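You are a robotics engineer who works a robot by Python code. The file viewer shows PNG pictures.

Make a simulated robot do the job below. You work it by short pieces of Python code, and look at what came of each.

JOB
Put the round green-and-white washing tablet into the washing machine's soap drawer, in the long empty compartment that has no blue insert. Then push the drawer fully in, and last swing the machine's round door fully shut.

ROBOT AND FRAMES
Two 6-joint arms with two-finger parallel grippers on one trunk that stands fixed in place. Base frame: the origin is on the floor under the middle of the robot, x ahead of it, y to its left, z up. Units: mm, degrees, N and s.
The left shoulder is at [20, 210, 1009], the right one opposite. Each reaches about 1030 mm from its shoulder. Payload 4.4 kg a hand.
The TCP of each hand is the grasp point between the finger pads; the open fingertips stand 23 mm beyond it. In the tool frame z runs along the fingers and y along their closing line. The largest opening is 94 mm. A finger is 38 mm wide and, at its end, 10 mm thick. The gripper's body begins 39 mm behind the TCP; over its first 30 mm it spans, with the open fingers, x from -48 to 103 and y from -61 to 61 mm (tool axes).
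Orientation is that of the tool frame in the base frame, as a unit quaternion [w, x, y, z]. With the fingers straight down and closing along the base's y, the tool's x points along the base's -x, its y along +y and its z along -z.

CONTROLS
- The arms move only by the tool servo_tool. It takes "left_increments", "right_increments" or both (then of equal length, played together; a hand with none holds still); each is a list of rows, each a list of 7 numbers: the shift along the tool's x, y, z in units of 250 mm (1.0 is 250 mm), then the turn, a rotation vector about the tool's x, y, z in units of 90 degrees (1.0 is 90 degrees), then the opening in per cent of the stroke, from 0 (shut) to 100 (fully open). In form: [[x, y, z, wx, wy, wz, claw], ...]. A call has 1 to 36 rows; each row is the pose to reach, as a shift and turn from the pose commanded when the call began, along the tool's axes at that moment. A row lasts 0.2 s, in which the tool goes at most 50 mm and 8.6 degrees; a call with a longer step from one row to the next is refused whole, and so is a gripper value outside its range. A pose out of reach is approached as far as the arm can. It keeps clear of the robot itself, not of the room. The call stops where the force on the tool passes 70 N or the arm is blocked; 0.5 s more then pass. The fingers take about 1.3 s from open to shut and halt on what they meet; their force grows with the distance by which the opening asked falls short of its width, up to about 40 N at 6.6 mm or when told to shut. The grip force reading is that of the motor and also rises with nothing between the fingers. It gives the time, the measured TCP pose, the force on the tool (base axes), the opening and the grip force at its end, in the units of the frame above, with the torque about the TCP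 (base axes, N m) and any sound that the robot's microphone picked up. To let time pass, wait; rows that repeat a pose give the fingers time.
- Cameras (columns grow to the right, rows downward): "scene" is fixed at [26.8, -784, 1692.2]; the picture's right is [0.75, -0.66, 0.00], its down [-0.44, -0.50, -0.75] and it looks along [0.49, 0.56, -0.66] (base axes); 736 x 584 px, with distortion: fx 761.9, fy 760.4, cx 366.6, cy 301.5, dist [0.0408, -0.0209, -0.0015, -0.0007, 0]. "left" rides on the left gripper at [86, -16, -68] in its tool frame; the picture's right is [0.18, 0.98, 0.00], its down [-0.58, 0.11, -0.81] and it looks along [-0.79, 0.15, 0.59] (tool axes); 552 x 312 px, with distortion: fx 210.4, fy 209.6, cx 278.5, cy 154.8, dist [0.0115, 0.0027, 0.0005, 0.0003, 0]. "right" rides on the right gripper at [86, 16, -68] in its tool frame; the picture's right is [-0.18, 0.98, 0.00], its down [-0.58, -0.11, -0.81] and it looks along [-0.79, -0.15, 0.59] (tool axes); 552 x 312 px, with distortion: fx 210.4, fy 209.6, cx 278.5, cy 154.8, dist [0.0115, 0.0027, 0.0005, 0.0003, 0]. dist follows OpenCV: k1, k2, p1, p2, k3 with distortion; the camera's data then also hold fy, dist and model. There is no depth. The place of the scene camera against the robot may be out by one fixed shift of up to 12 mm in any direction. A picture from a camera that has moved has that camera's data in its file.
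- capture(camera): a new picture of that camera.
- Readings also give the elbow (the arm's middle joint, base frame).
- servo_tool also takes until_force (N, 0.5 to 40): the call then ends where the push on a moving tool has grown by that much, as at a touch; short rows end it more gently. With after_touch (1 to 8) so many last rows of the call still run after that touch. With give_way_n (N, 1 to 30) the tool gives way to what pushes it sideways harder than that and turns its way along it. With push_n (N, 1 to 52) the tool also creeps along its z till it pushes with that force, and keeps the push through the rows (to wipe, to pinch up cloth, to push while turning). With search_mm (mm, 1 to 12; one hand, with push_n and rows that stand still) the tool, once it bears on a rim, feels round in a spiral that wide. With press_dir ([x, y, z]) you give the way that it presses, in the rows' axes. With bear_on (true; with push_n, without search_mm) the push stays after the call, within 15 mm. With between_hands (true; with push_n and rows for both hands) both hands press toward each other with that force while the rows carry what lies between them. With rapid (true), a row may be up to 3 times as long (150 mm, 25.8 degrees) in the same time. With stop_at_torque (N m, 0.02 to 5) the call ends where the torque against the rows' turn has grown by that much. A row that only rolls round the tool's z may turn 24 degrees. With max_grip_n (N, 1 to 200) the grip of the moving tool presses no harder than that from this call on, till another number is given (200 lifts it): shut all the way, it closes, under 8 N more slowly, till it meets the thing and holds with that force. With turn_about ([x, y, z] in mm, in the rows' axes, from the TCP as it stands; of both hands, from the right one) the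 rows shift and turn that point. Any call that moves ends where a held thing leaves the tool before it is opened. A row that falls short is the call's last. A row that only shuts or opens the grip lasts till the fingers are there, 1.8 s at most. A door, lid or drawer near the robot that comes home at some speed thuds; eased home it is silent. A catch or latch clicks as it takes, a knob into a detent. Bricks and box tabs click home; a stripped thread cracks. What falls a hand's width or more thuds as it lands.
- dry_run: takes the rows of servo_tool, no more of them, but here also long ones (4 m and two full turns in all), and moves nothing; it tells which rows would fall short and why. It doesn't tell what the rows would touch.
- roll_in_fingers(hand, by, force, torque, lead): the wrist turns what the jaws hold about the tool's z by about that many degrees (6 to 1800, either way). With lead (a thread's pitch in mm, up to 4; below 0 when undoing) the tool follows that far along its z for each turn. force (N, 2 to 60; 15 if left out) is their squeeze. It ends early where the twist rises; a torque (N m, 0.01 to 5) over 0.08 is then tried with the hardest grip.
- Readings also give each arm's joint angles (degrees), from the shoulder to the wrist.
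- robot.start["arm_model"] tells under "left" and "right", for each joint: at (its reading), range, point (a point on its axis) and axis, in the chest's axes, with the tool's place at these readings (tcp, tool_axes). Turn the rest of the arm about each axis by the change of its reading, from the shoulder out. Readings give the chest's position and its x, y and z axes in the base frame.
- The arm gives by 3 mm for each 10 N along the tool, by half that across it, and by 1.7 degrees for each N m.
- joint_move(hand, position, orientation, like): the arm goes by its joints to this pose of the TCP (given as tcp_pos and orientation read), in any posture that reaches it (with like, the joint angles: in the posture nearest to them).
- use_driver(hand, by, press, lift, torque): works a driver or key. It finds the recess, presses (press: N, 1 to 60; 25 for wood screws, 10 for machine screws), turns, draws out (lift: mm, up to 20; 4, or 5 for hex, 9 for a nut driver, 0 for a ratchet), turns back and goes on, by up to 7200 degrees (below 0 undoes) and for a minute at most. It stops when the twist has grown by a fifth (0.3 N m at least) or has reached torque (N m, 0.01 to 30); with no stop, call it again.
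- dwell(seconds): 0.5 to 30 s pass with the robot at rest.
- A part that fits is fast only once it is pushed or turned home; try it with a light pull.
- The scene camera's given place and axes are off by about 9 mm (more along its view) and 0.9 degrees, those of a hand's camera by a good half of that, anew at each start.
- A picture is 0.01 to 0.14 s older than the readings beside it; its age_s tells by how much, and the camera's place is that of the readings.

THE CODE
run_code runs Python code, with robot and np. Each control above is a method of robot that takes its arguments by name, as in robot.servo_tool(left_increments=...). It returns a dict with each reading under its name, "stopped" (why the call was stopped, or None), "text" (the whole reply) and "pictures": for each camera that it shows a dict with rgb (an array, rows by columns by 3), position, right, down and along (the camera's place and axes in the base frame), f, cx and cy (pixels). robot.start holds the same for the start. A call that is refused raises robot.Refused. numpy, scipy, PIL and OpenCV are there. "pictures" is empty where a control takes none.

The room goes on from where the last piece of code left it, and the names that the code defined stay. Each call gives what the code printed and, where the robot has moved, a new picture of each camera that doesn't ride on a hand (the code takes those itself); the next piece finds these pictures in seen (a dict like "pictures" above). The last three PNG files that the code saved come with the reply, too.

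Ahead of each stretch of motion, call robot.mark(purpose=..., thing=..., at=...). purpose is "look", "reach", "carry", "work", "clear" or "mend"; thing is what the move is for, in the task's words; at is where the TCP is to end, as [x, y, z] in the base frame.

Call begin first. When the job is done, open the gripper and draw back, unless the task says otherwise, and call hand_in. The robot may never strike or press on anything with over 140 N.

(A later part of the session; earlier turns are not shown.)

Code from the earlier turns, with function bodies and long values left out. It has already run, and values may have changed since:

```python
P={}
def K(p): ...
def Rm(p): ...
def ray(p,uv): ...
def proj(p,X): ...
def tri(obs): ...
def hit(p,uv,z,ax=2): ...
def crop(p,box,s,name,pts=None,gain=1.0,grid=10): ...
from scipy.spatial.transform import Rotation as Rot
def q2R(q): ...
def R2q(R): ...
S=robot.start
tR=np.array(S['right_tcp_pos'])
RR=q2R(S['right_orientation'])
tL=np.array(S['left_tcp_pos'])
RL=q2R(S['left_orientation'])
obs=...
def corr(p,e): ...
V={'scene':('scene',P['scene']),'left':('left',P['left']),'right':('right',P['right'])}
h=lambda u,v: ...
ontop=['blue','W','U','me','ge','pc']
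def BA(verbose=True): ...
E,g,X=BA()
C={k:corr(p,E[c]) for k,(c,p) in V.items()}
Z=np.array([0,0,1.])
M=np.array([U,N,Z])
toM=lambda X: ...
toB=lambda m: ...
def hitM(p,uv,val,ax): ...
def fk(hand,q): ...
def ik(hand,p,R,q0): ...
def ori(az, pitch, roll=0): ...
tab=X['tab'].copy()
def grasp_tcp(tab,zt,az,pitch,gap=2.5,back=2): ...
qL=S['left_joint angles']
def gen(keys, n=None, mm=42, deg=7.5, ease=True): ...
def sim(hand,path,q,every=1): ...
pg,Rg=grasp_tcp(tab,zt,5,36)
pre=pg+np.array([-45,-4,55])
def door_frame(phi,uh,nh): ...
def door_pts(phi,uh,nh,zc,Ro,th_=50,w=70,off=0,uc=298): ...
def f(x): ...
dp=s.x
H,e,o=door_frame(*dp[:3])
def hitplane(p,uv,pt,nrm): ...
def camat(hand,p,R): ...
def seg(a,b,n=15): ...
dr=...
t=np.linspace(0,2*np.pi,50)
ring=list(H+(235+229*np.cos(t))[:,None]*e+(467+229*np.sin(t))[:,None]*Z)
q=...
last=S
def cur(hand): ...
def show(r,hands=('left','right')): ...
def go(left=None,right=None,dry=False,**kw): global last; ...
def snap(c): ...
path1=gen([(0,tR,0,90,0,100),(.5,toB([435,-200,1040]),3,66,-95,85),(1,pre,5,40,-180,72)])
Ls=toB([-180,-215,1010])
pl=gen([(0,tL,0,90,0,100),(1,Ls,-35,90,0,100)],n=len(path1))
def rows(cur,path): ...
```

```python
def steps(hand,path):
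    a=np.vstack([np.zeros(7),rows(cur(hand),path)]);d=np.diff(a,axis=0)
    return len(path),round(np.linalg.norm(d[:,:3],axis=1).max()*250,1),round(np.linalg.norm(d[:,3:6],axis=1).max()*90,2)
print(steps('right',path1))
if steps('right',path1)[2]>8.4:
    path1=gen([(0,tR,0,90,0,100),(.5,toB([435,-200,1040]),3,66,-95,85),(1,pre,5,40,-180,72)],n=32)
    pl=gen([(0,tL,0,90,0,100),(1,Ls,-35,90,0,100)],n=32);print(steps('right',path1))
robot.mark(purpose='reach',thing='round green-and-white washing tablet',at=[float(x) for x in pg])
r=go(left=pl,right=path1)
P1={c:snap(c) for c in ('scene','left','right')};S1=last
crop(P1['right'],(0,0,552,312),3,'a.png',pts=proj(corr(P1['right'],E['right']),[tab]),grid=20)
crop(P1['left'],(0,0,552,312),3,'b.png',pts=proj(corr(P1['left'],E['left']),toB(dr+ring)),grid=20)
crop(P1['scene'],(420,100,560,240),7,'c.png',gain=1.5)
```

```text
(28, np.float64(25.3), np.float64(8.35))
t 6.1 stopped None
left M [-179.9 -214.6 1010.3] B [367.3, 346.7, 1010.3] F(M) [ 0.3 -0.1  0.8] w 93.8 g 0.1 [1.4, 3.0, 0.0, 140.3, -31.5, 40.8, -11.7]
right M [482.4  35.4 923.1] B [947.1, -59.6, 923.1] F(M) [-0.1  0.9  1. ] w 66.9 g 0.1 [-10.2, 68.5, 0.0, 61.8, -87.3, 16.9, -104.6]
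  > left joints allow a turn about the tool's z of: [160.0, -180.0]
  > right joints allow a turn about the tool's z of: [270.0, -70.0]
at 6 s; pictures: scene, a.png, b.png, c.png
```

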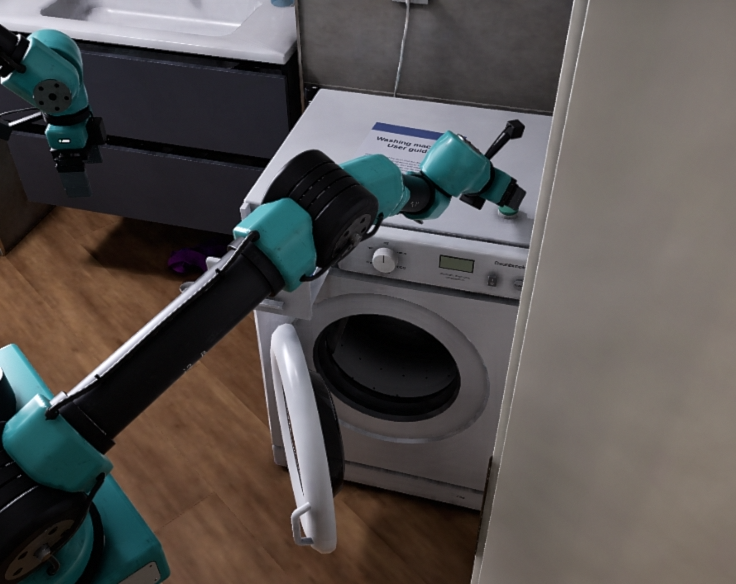

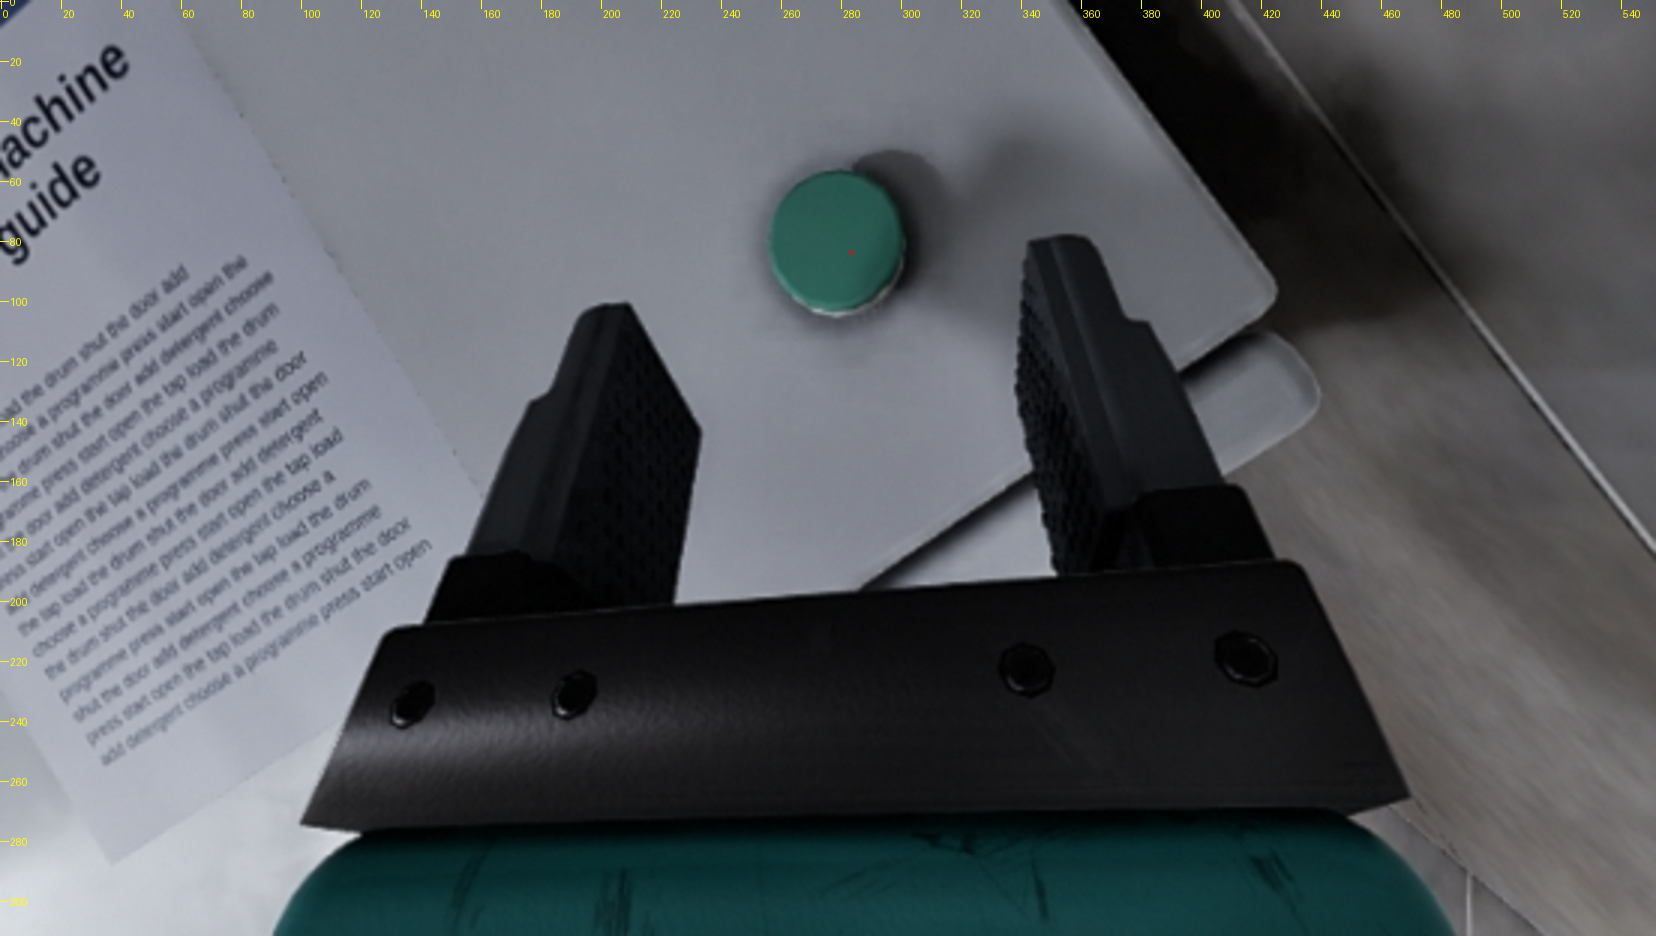

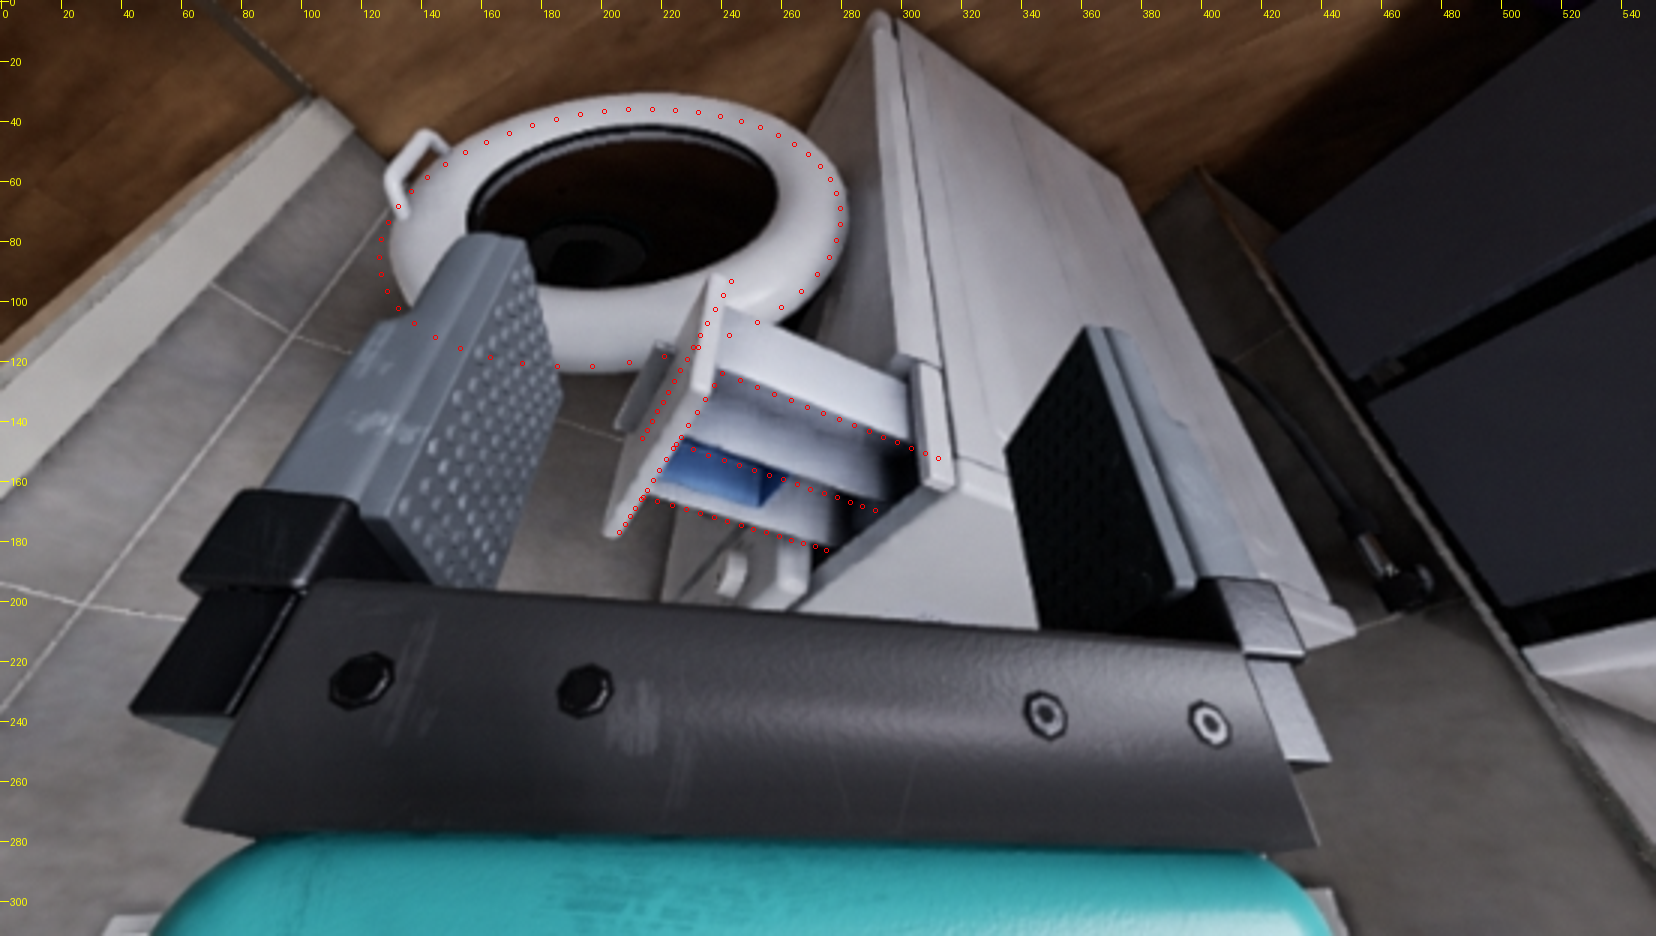

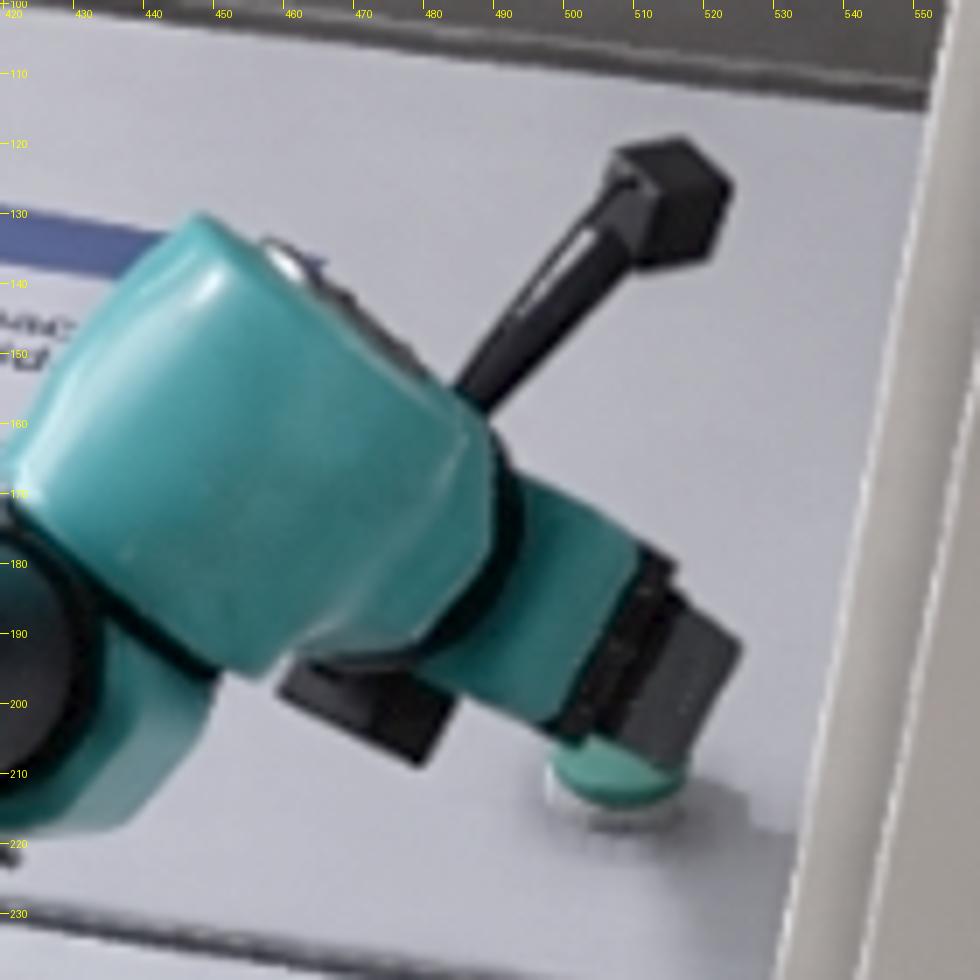

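```python
crop(P1['left'],(190,80,340,210),8,'a.png',gain=1.0)
crop(P1['right'],(240,40,320,120),10,'b.png',gain=1.3)
crop(P1['scene'],(280,80,480,180),6,'c.png',gain=1.0)
```

```text
at 6 s; pictures: a.png, b.png, c.png
```

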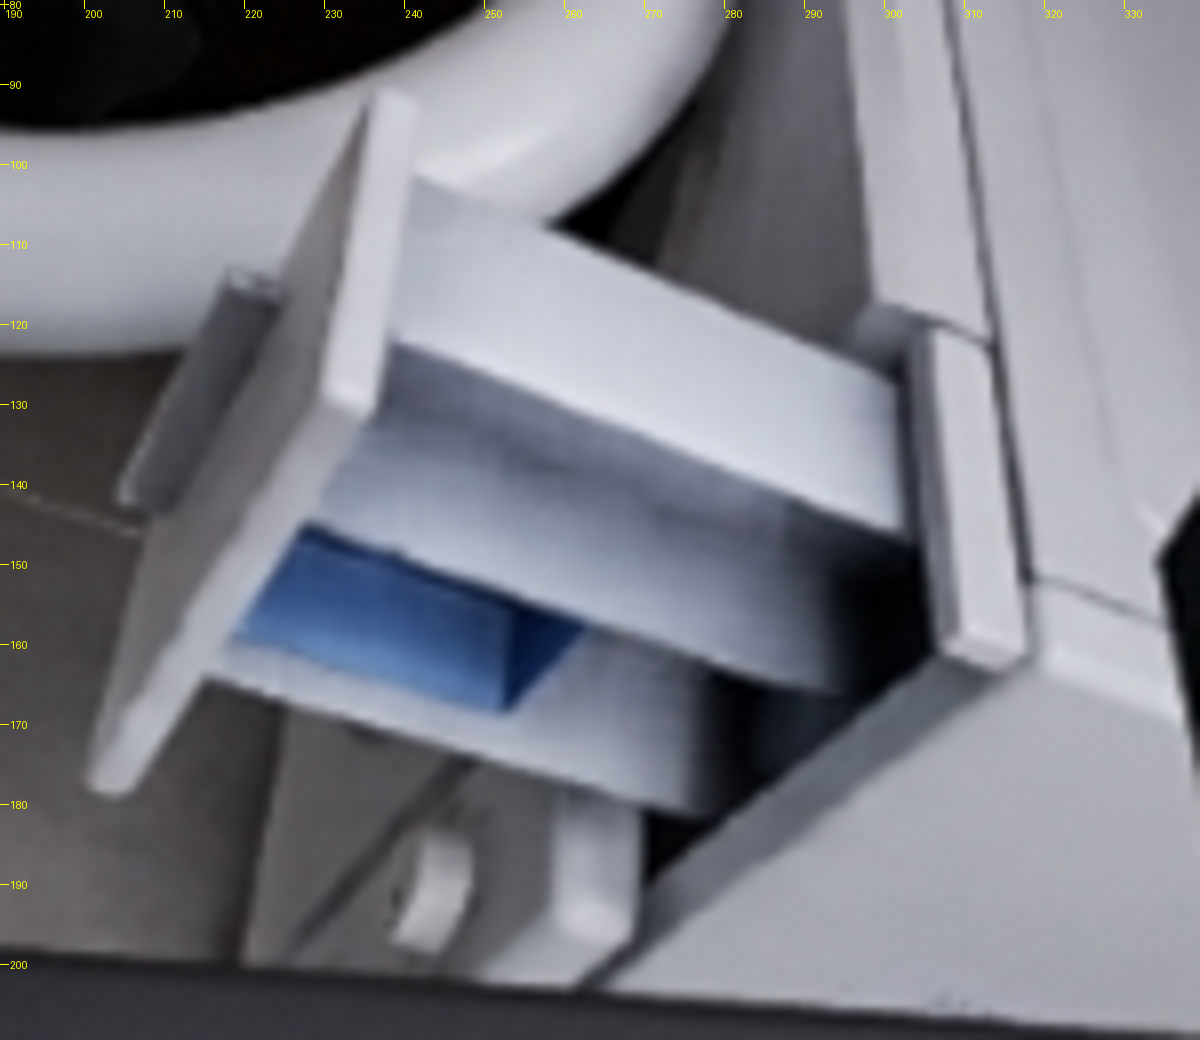

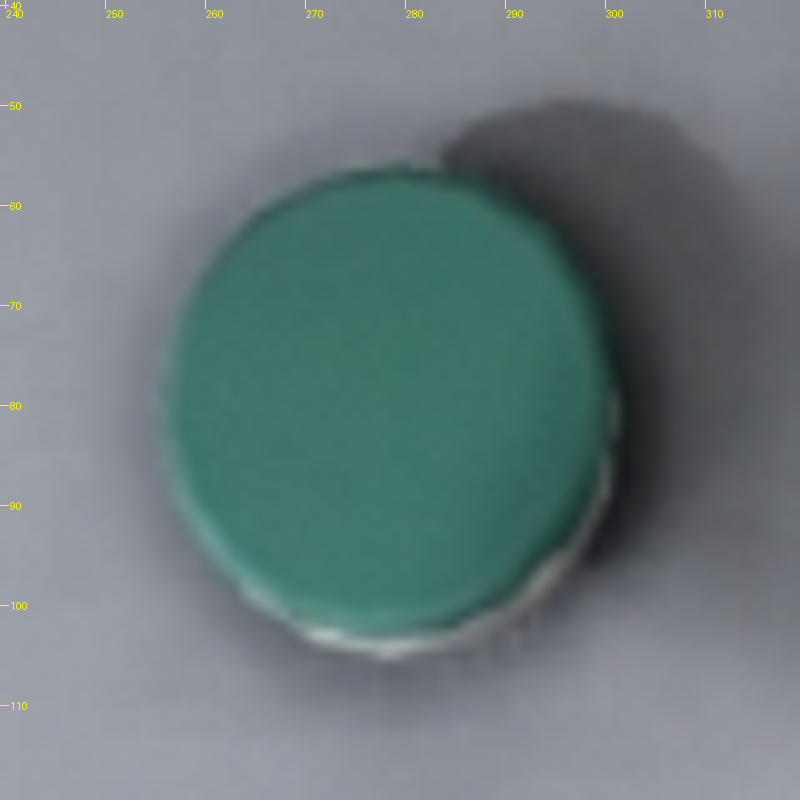

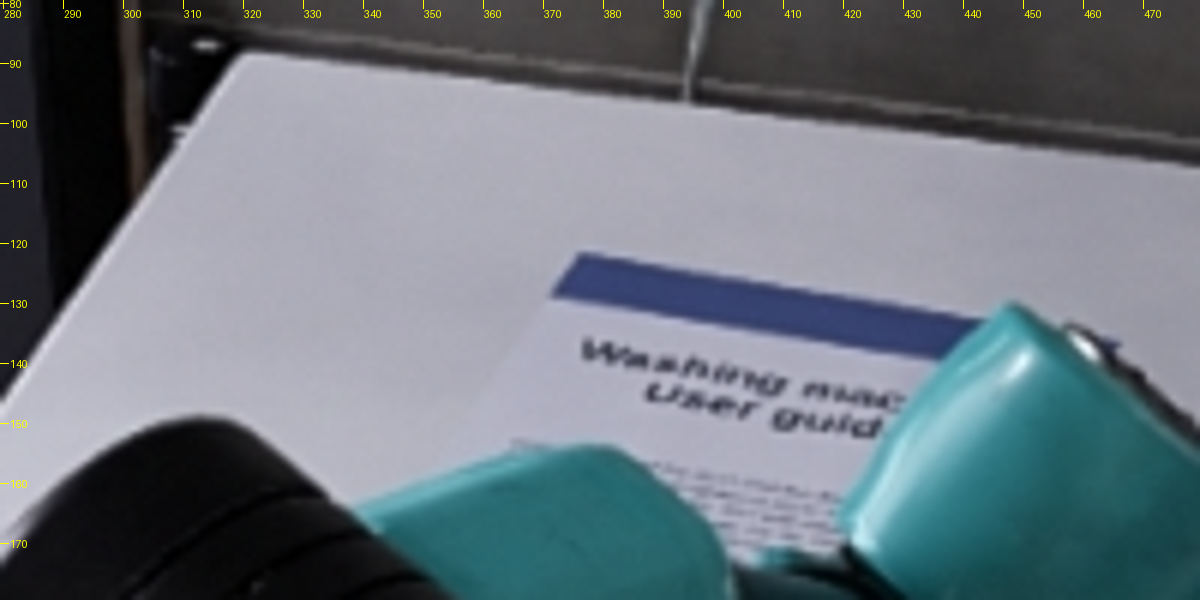

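```python
V['R1']=('right',P1['right']);V['L1']=('left',P1['left'])
obs['tab']['R1']=(278.2,79.8);obs['me']['R1']=(41,19.5);obs['ge']['R1']=(31.5,55.5);obs['tfr']['R1']=(426,97)
obs.update({'ptl':{'L1':(230,128.5),'scene':(205.7,260)},'ptr':{'L1':(200.5,177.5),'scene':(308,277)},'pbl':{'L1':(236,90.5),'scene':(213,301)},
'bi':{'L1':(253,168.5),'scene':(318,257.5)},'hl':{'L1':(218,114.5),'scene':(230.5,297)},'hr':{'L1':(204.3,142),'scene':(281.5,305)},'tfl':{'L1':(320,161),'scene':(243.8,200)},
'b2':{'scene':(376.2,121.3),'left':(285.4,161)},'b3':{'scene':(466.5,136.5),'left':(221.3,174.2)}})
ontop+=['b2','b3']
E,g,X=BA();C={k:corr(p,E[c]) for k,(c,p) in V.items()};sc=C['scene']
for k in X: print(k,toM(X[k]))
p,R=cur('right');print(proj(sc,[p+R@[18.3,40,22.7],p+R@[-18.3,40,22.7]]))
print('dia',np.linalg.norm(hit(C['R1'],(256,80),X['tab'][2])-hit(C['R1'],(300.7,80),X['tab'][2])))
```

```text
scene [-1.96, 15.1, -9.71, 0.1, 0.68, 0.39]
left [5.5, -0.71, 3.51, -0.18, -0.13, -0.03]
right [-0.63, -0.72, 3.61, 0.17, -0.12, 0.13]
[ 18.4  47.8  22.7  26.1  39.2  21.5 -48.2 836.9]
tab [1000.2  -51.4  852.1]
blue [1018.7  368.3  836.8]
W [1003.1  333.   836.8]
U [999.2 293.6 836.8]
me [1079.5  189.8  836.8]
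ge [1045.8  206.2  836.9]
tfr [ 983.2 -171.3  832.9]
start [ 924.8 -157.9  771.6]
sw [ 896.1 -118.   770.4]
knob [767.8  43.2 783. ]
cap [ 819.1 1075.1   14.8]
pc [792.1 233.5 836.8]
ptl [489.2 208.8 832.6]
ptr [598.8  51.7 831.4]
pbl [487.5 208.2 734.1]
bi [683.6 136.4 780.2]
hl [501.1 162.  767.2]
hr [557.2  81.8 768.6]
tfl [643.6 319.3 834.5]
b2 [1047.5  385.3  836.9]
b3 [1153.9  204.5  836.8]
[('left', 'tab', [1.3, 1.4])]
tab [505.6  83.9 852.1]
blue [169.3 335.6 836.8]
W [189.7 302.9 836.8]
U [220.  277.5 836.8]
me [351.  285.3 836.8]
ge [318.5 266.7 836.9]
tfr [595.    2.3 832.9]
start [551.1 -38.4 771.6]
sw [502.  -39.7 770.4]
knob [296.5 -54.8 783. ]
cap [-527.   569.1   14.8]
pc [153.   72.5 836.8]
ptl [   2.7 -191.7  832.6]
ptr [ 194.2 -189.6  831.4]
pbl [   2.3 -193.4  734.1]
bi [172.  -71.8 780.2]
hl [  48.1 -208.1  767.2]
hr [ 145.9 -207.1  768.6]
tfl [ -1.6  -1.8 834.5]
b2 [171.5 369.1 836.9]
b3 [380.9 355.1 836.8]
[[524.1 190.1]
 [514.1 208.4]]
dia 37.09973004998659
at 6 s; pictures: none, as the robot has not moved
```

```python
tab=X['tab'].copy();zt=g[7]
pg,Rg=grasp_tcp(tab,zt,5,36,gap=2.5,back=1.5)
p,R=cur('right')
path=gen([(0,p,5,40,-180,71.3),(.7,pg+[-6,-.5,18],5,36.5,-180,71.3),(1,pg,5,36,-180,71.3)],n=8)
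r=go(right=path,dry=True)
if 'every row' in r['text']:
    robot.mark(purpose='reach',thing='round green-and-white washing tablet',at=[float(x) for x in pg])
    r=go(right=path,until_force=4)
    P2={c:snap(c) for c in ('scene','right')}
    p,R=cur('right');print('corner',p+R@[-19,0,23],R[:,2].round(3).tolist())
    c=corr(P2['right'],E['right'])
    crop(P2['right'],(160,60,420,220),5,'a.png',pts=proj(c,[tab]+[p+R@[-19,y,23] for y in(-34,0,34)]),gain=1.6)
    crop(P2['scene'],(470,170,550,240),10,'b.png',gain=1.5)
```

```text
every row is in reach
t 9.7 stopped None
right M [503.7  79.5 868.6] B [995.5, -52.3, 868.6] F(M) [-0.4  0.4  0.2] w 66.9 g 0.1 [-10.1, 83.1, 0.0, 38.2, -71.5, 16.8, -122.7]
  > right joints allow a turn about the tool's z of: [290.0, -50.0]
corner [1003.   -51.8  839.7] [0.808, 0.068, -0.586]
at 10 s; pictures: scene, a.png, b.png
```

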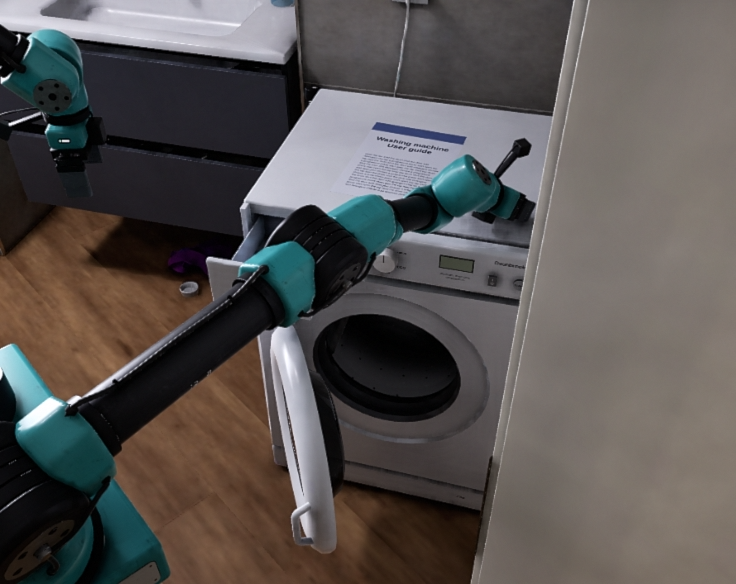

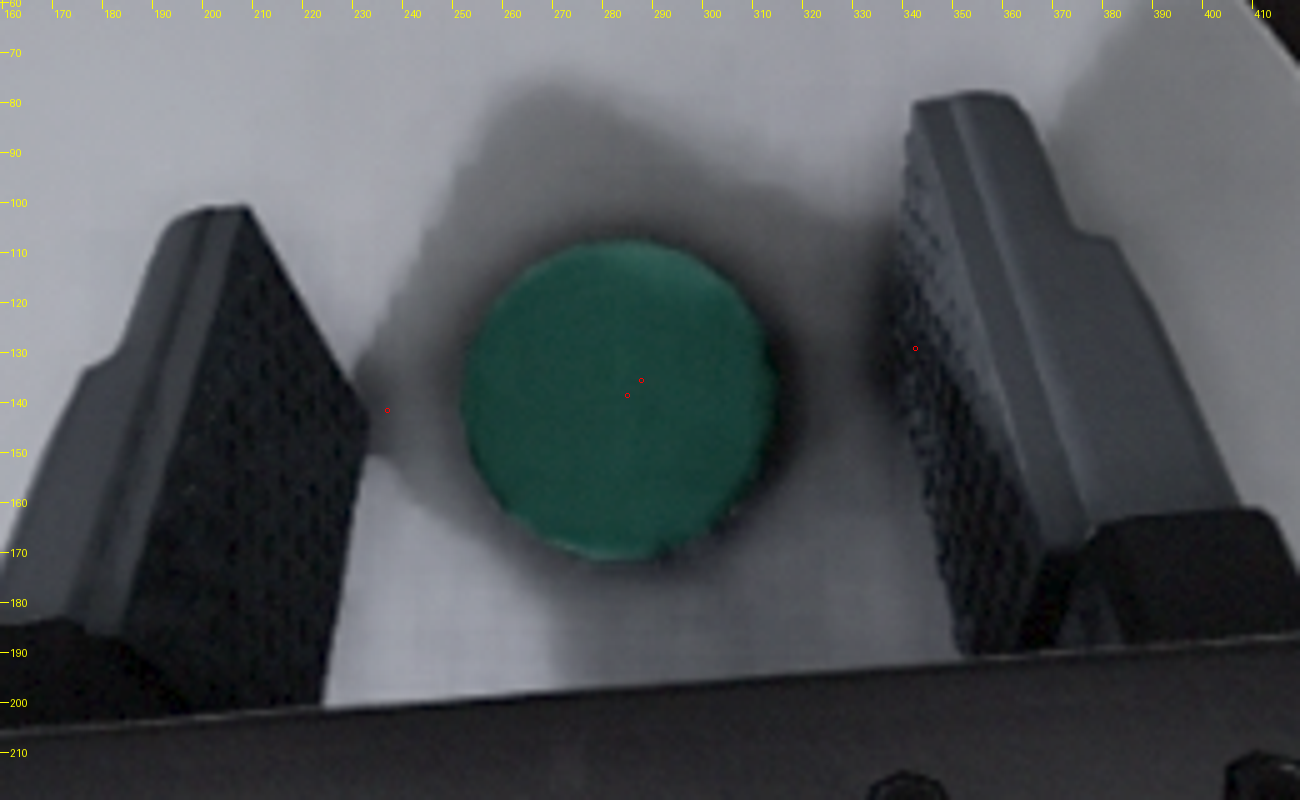

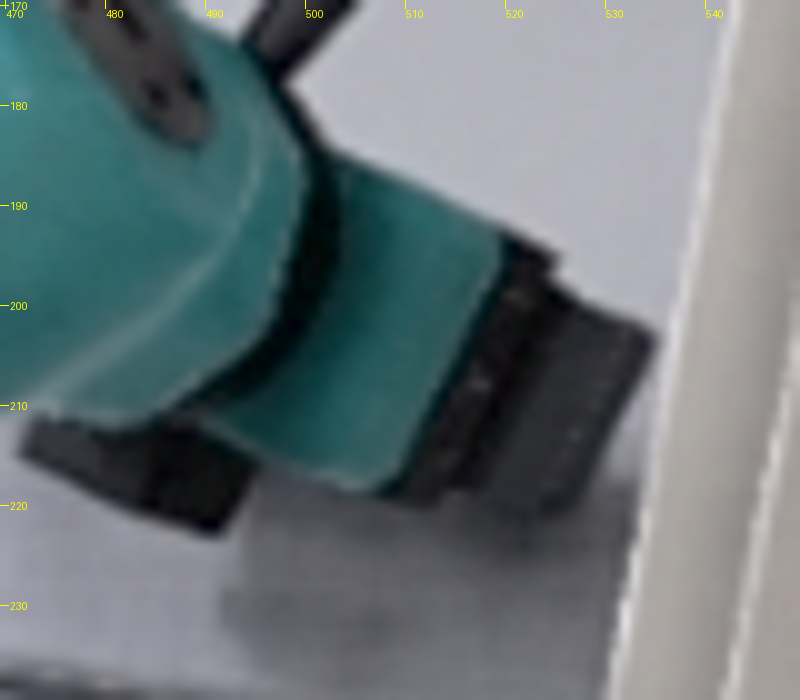

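```python
print(tri([(C['R1'],(278.2,79.8)),(c,(283.3,139.5))]))
for z in (846,850,854): print(z,np.linalg.norm(hit(C['R1'],(256,80),z)-hit(C['R1'],(300.7,80),z)),np.linalg.norm(hit(c,(251.8,139),z)-hit(c,(314.8,139),z)))
robot.mark(purpose='reach',thing='round green-and-white washing tablet',at=[float(x) for x in pg])
last=robot.servo_tool(right_increments=[[0,0,0,0,0,0,0]],max_grip_n=18);show(last,['right'])
P3={c:snap(c) for c in ('right',)}
crop(P3['right'],(160,60,420,220),5,'a.png',gain=1.6)
```

```text
(array([999.4, -51.1, 856.3]), [0.3, 0.3])
846 38.38650443745166 38.830240442892055
850 37.54084665600005 37.61506688482191
854 36.69518887454846 36.39989332675174
t 11.8 stopped None
right M [503.6  79.5 868.6] B [995.5, -52.2, 868.6] F(M) [0.3 0.1 0.2] w 36.0 g 15.2 [-10.1, 83.1, 0.0, 38.2, -71.5, 16.8, -122.7]
  > right joints allow a turn about the tool's z of: [290.0, -50.0]
at 12 s; pictures: scene, a.png
```

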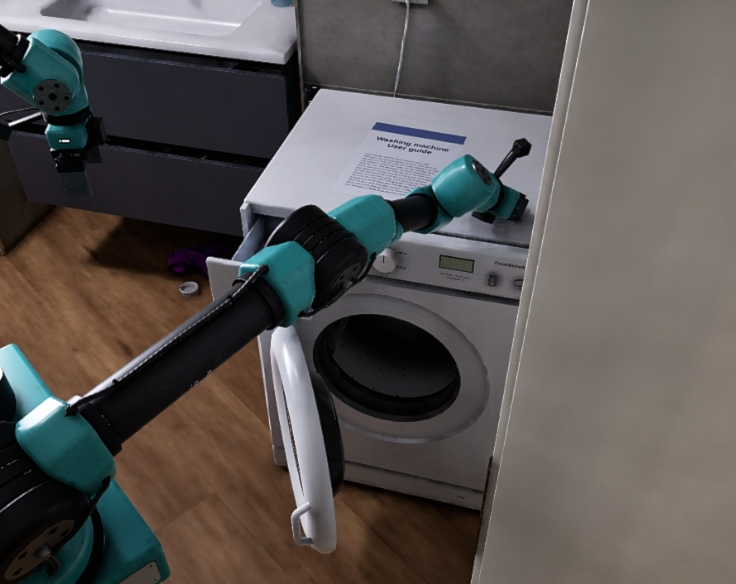

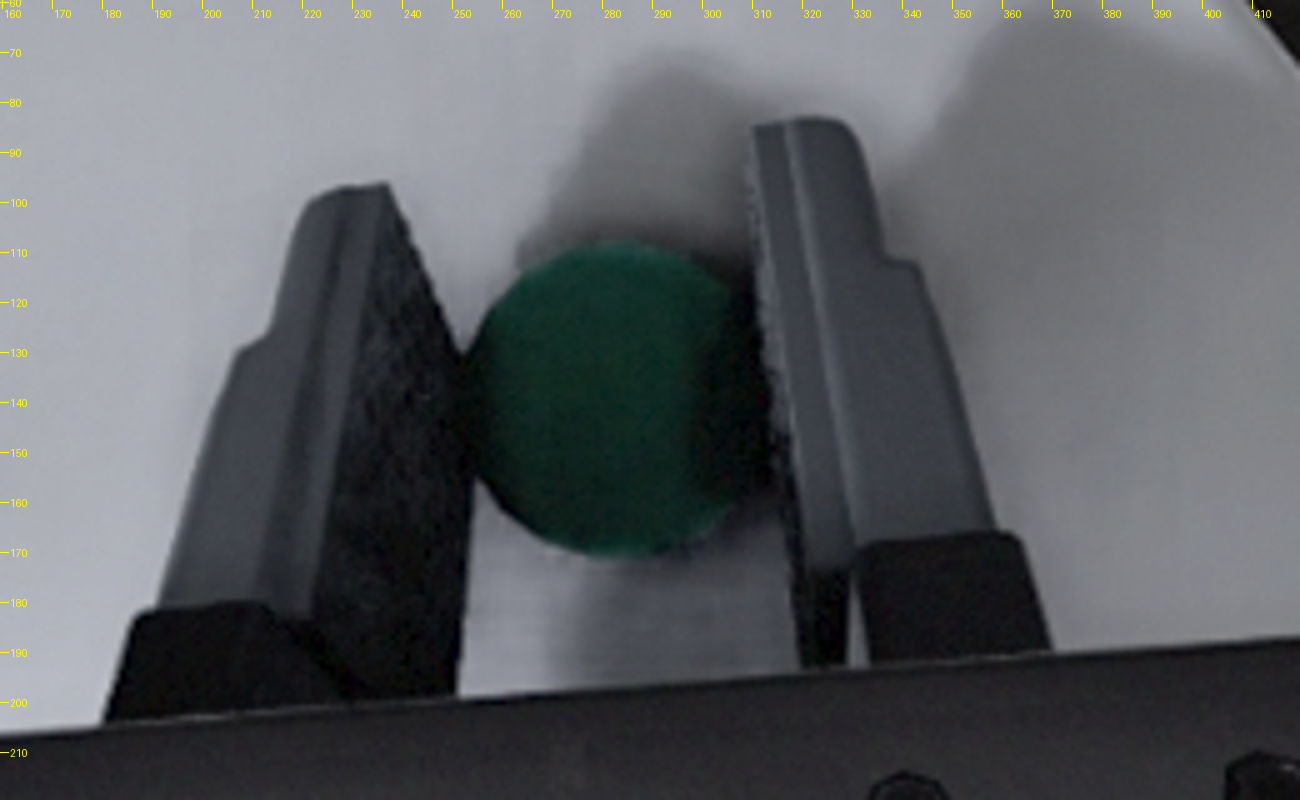

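```python
def uz(lst):
    A=[];b=[]
    for p,uv in lst:
        o,d=ray(p,uv);o=toM(o)[[0,2]];d=(M@d)[[0,2]];n=np.array([-d[1],d[0]]);n/=np.linalg.norm(n);A.append(n);b.append(n@o)
    x=np.linalg.lstsq(np.array(A),np.array(b),rcond=None)[0];return x,np.array(A)@x-b
L1=C['L1']
print('left wall',uz([(sc,(248,231)),(sc,(231.5,259)),(L1,(239,122)),(L1,(301,146))]))
print('divider',uz([(sc,(293,231)),(sc,(273,266.5)),(L1,(228,144.5)),(L1,(292,165.5))]))
print('right wall',uz([(sc,(333,233)),(sc,(309.8,280)),(L1,(216,164)),(L1,(275,180.7))]))
print('left wall bottom',[hitM(L1,uv,18,0) for uv in [(242,101.5),(259,108),(300,126.5)]])
print('floor edge',[hitM(sc,uv,21,0) for uv in [(264,236),(248,261)]])
p,R=cur('right');tabT=R.T@(np.array([999.6,-51.8,844.5])-p);print(tabT)
Rp=ori(-55.7,75,180);print(M@(Rp@tabT),[M@(Rp@x) for x in ([19,0,23],[-19,0,23],[-19,0,-25],[-48,0,-65],[-26,0,-39])])
```

```text
left wall (array([ 20.1, 792.4]), array([ 1.3, -1.3, -0.7,  0.7]))
divider (array([101.2, 786.2]), array([ 0.4, -0.4, -1.1,  1.1]))
right wall (array([181.9, 790.9]), array([ 0.6, -0.6, -0.9,  0.9]))
left wall bottom [array([  18. , -173.9,  737.6]), array([  18. , -135.9,  734.4]), array([ 18. , -30.3, 735. ])]
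floor edge [array([ 21. ,  24.1, 733.1]), array([ 21. , -64.3, 734.8])]
[-17.1  -0.1  17.5]
[-12.    0.1 -21.3] [array([ 24.3,   0. , -17.3]), array([-12.4,  -0. , -27.1]), array([-24.8,  -0. ,  19.2]), array([-63.2,  -0. ,  50.4]), array([-35.2,  -0. ,  30.9])]
at 12 s; pictures: none, as the robot has not moved
```

```python
p,R=cur('right');pp=toB([69,-92,777])
path=gen([(0,p,5,36,-180,0),(.12,p+[-25,5,35],4,39,-180,0),(.55,toB([270,-5,915]),-27,58,-180,0),(.85,toB([100,-80,895]),-52,73,-180,0),(1,toB([69,-92,850]),-55.7,75,-180,0)],mm=34,deg=6)
print(steps('right',path));sim('right',path,last['right_joint angles'],2)
r=go(right=path,dry=True)
if 'every row' in r['text']:
    robot.mark(purpose='carry',thing='washing tablet into the long empty compartment of the soap drawer',at=[float(x) for x in pp])
    r=go(right=path)
    P4={c:snap(c) for c in ('left','right')}
    dr=seg((20,0,791),(20,-180,791))+seg((101,0,789),(101,-180,789))+seg((182,0,791),(182,-180,791))+seg((2,-191,832),(194,-191,832))+seg((0,0,836),(200,0,836))
    crop(P4['right'],(0,0,552,312),3,'a.png',pts=proj(corr(P4['right'],E['right']),toB(dr)),grid=20,gain=1.4)
    crop(P4['left'],(170,70,370,220),6,'b.png',pts=proj(corr(P4['left'],E['left']),toB(dr)),grid=20)
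```

```text
(18, np.float64(32.3), np.float64(5.42))
0 [501.  76. 878.] [ -10.   81.   42.  -74.   17. -120.] 0.0 elb [ 290. -397. 1069.] wr [431. -48. 984.] cam [517.  72. 999.]
2 [469.  51. 907.] [ -12.   72.   57.  -82.   21. -107.] 0.0 elb [ 292. -415. 1140.] wr [ 398.  -62. 1023.] cam [ 490.   55. 1027.]
4 [407.  32. 912.] [-17.  69.  66. -81.  31. -97.] 0.0 elb [ 262. -415. 1179.] wr [ 328.  -60. 1041.] cam [ 436.   42. 1030.]
6 [344.  17. 914.] [-23.  68.  69. -73.  41. -90.] 0.0 elb [ 223. -409. 1199.] wr [ 260.  -53. 1053.] cam [ 383.   28. 1029.]
8 [282.  -1. 915.] [-28.  67.  71. -65.  49. -84.] 0.0 elb [ 185. -405. 1214.] wr [ 199.  -50. 1063.] cam [ 331.    9. 1027.]
10 [222. -25. 913.] [-33.  67.  73. -56.  54. -78.] 0.0 elb [ 152. -406. 1229.] wr [ 146.  -55. 1070.] cam [ 281.  -19. 1020.]
12 [164. -51. 908.] [-37.  66.  76. -47.  57. -70.] 0.0 elb [ 122. -410. 1243.] wr [  98.  -66. 1072.] cam [ 232.  -52. 1009.]
14 [106. -78. 897.] [-41.  66.  79. -40.  57. -62.] 0.0 elb [  94. -415. 1254.] wr [  53.  -82. 1066.] cam [182. -88. 992.]
16 [ 72. -91. 860.] [-42.  68.  81. -38.  54. -55.] 0.0 elb [  77. -408. 1242.] wr [  26.  -91. 1031.] cam [ 151. -107.  952.]
17 [ 69. -92. 850.] [-42.  69.  81. -38.  53. -54.] 0.0 elb [  75. -405. 1237.] wr [  23.  -92. 1021.] cam [ 148. -108.  942.]
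every row is in reach
t 15.7 stopped None
right M [ 68.  -91.1 851.9] B [609.1, 211.5, 851.9] F(M) [-0.  -0.2 -0.2] w 36.0 g 15.8 [-42.2, 68.6, 0.0, 81.3, -37.8, 53.3, -54.7]
  > right joints allow a turn about the tool's z of: [220.0, -110.0]
at 16 s; pictures: scene, a.png, b.png
```

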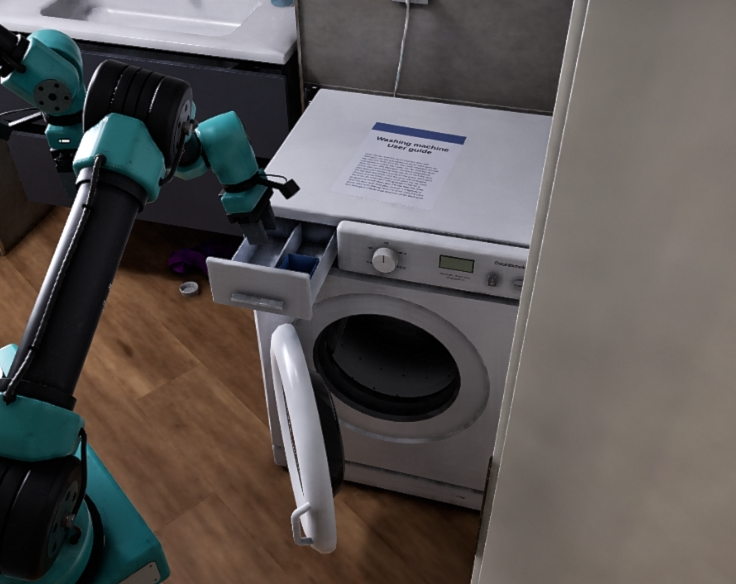

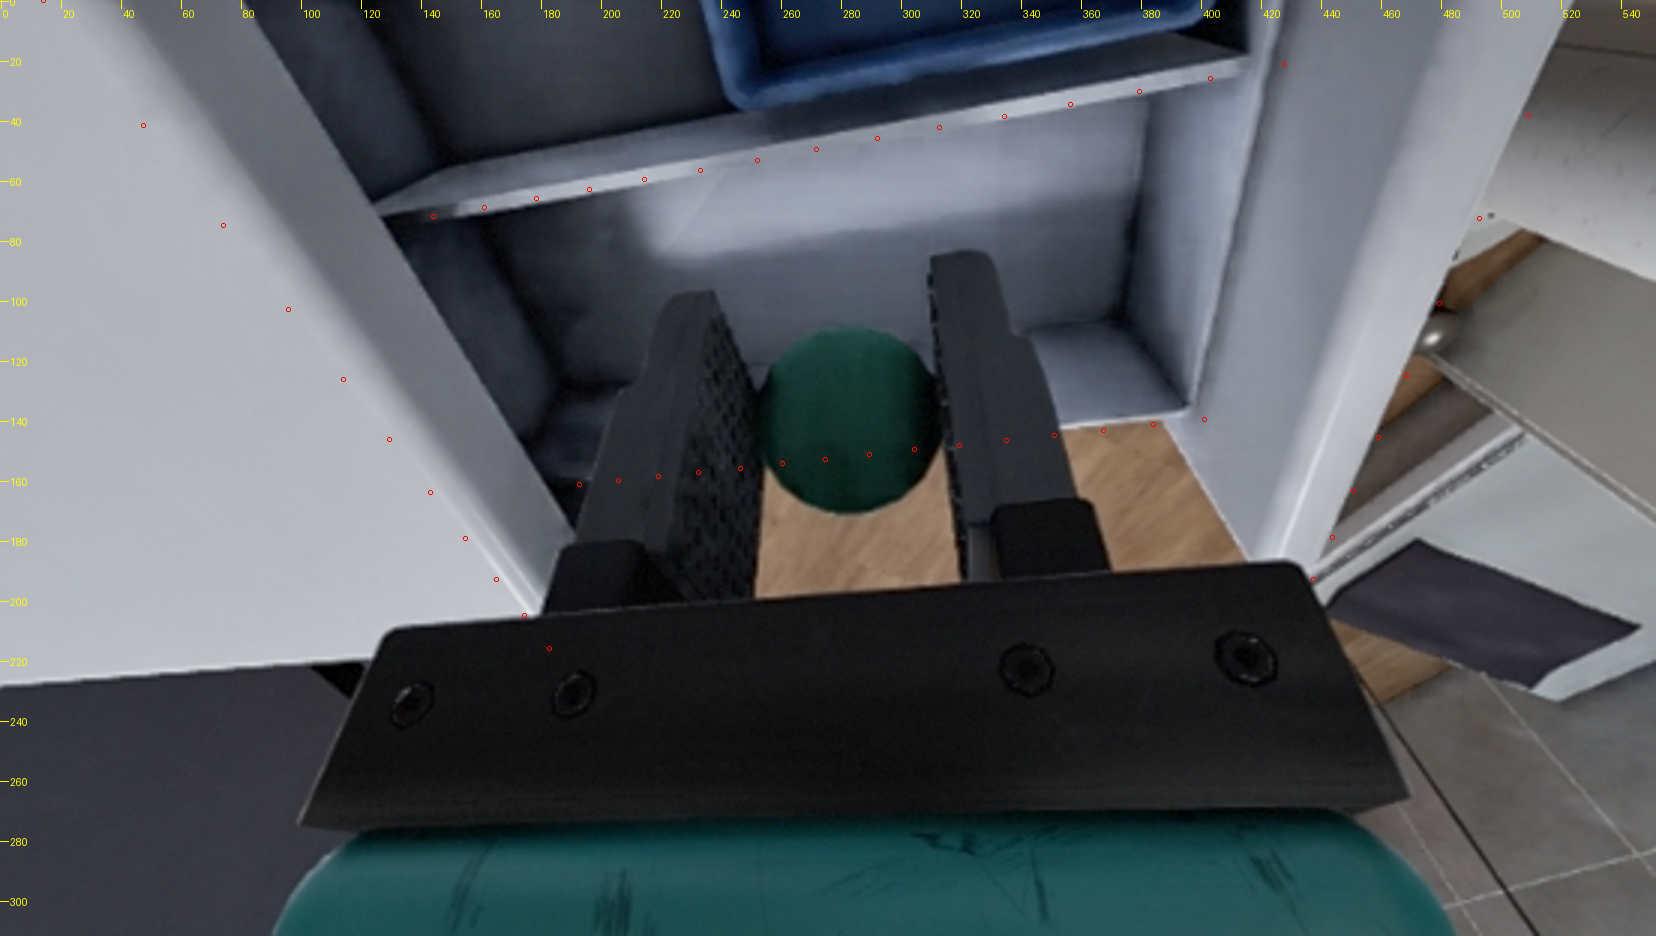

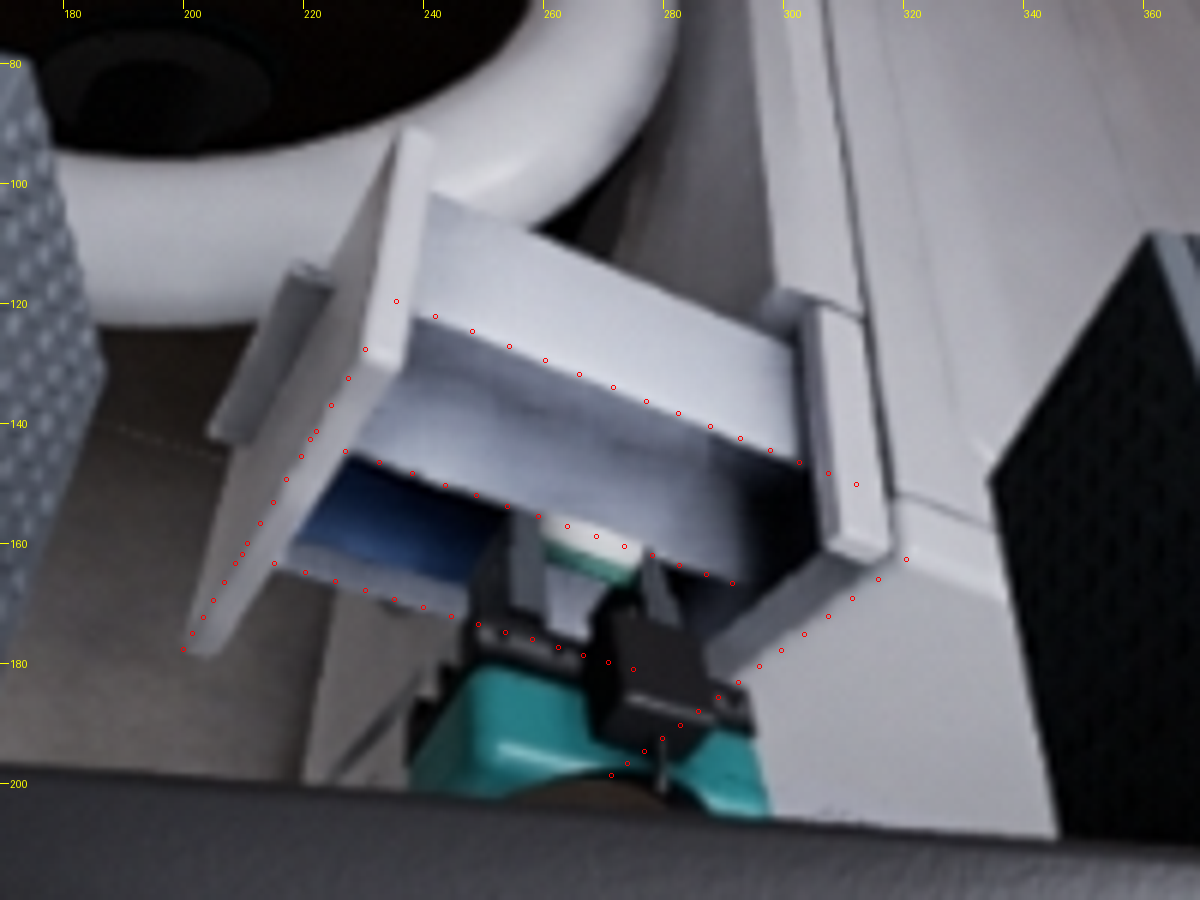

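```python
c4=corr(P4['right'],E['right'])
print('floor',hitM(c4,(372,106),22,0),hitM(c4,(186,128),22,0))
p,R=cur('right');pp=toB([69.5,-92,774])
path=gen([(0,p,-55.7,75,-180,0),(1,pp,-55.7,75,-180,0)],n=14,ease=False)
robot.mark(purpose='carry',thing='washing tablet into the long empty compartment of the soap drawer',at=[float(x) for x in pp])
r=go(right=path,until_force=2)
P5={c:snap(c) for c in ('left','right','scene')}
crop(P5['right'],(0,0,552,312),3,'a.png',grid=20,gain=1.6)
crop(P5['left'],(170,70,370,220),6,'b.png',grid=20)
crop(P5['scene'],(195,175,355,335),6,'c.png',grid=20,gain=1.4)
```

```text
floor [  22.  -173.9  733.9] [ 22.   31.4 729.4]
t 19.4 stopped stopped in row 14 (right hand): the force on the tool changed by as much as was asked; the commanded pose now lies on the row's line, as far along as the tool got
right M [ 71.3 -90.4 775.7] B [611.5, 209.2, 775.7] F(M) [-0.2  0.6 -0.2] w 35.9 g 14.7 [-40.1, 74.3, 0.0, 81.7, -42.2, 48.1, -50.2]
  > right joints allow a turn about the tool's z of: [220.0, -120.0]
  > stopped in row 14 (right hand): the force on the tool changed by as much as was asked; the commanded pose now lies on the row's line, as far along as the tool got
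at 19 s; pictures: scene, a.png, b.png, c.png
```

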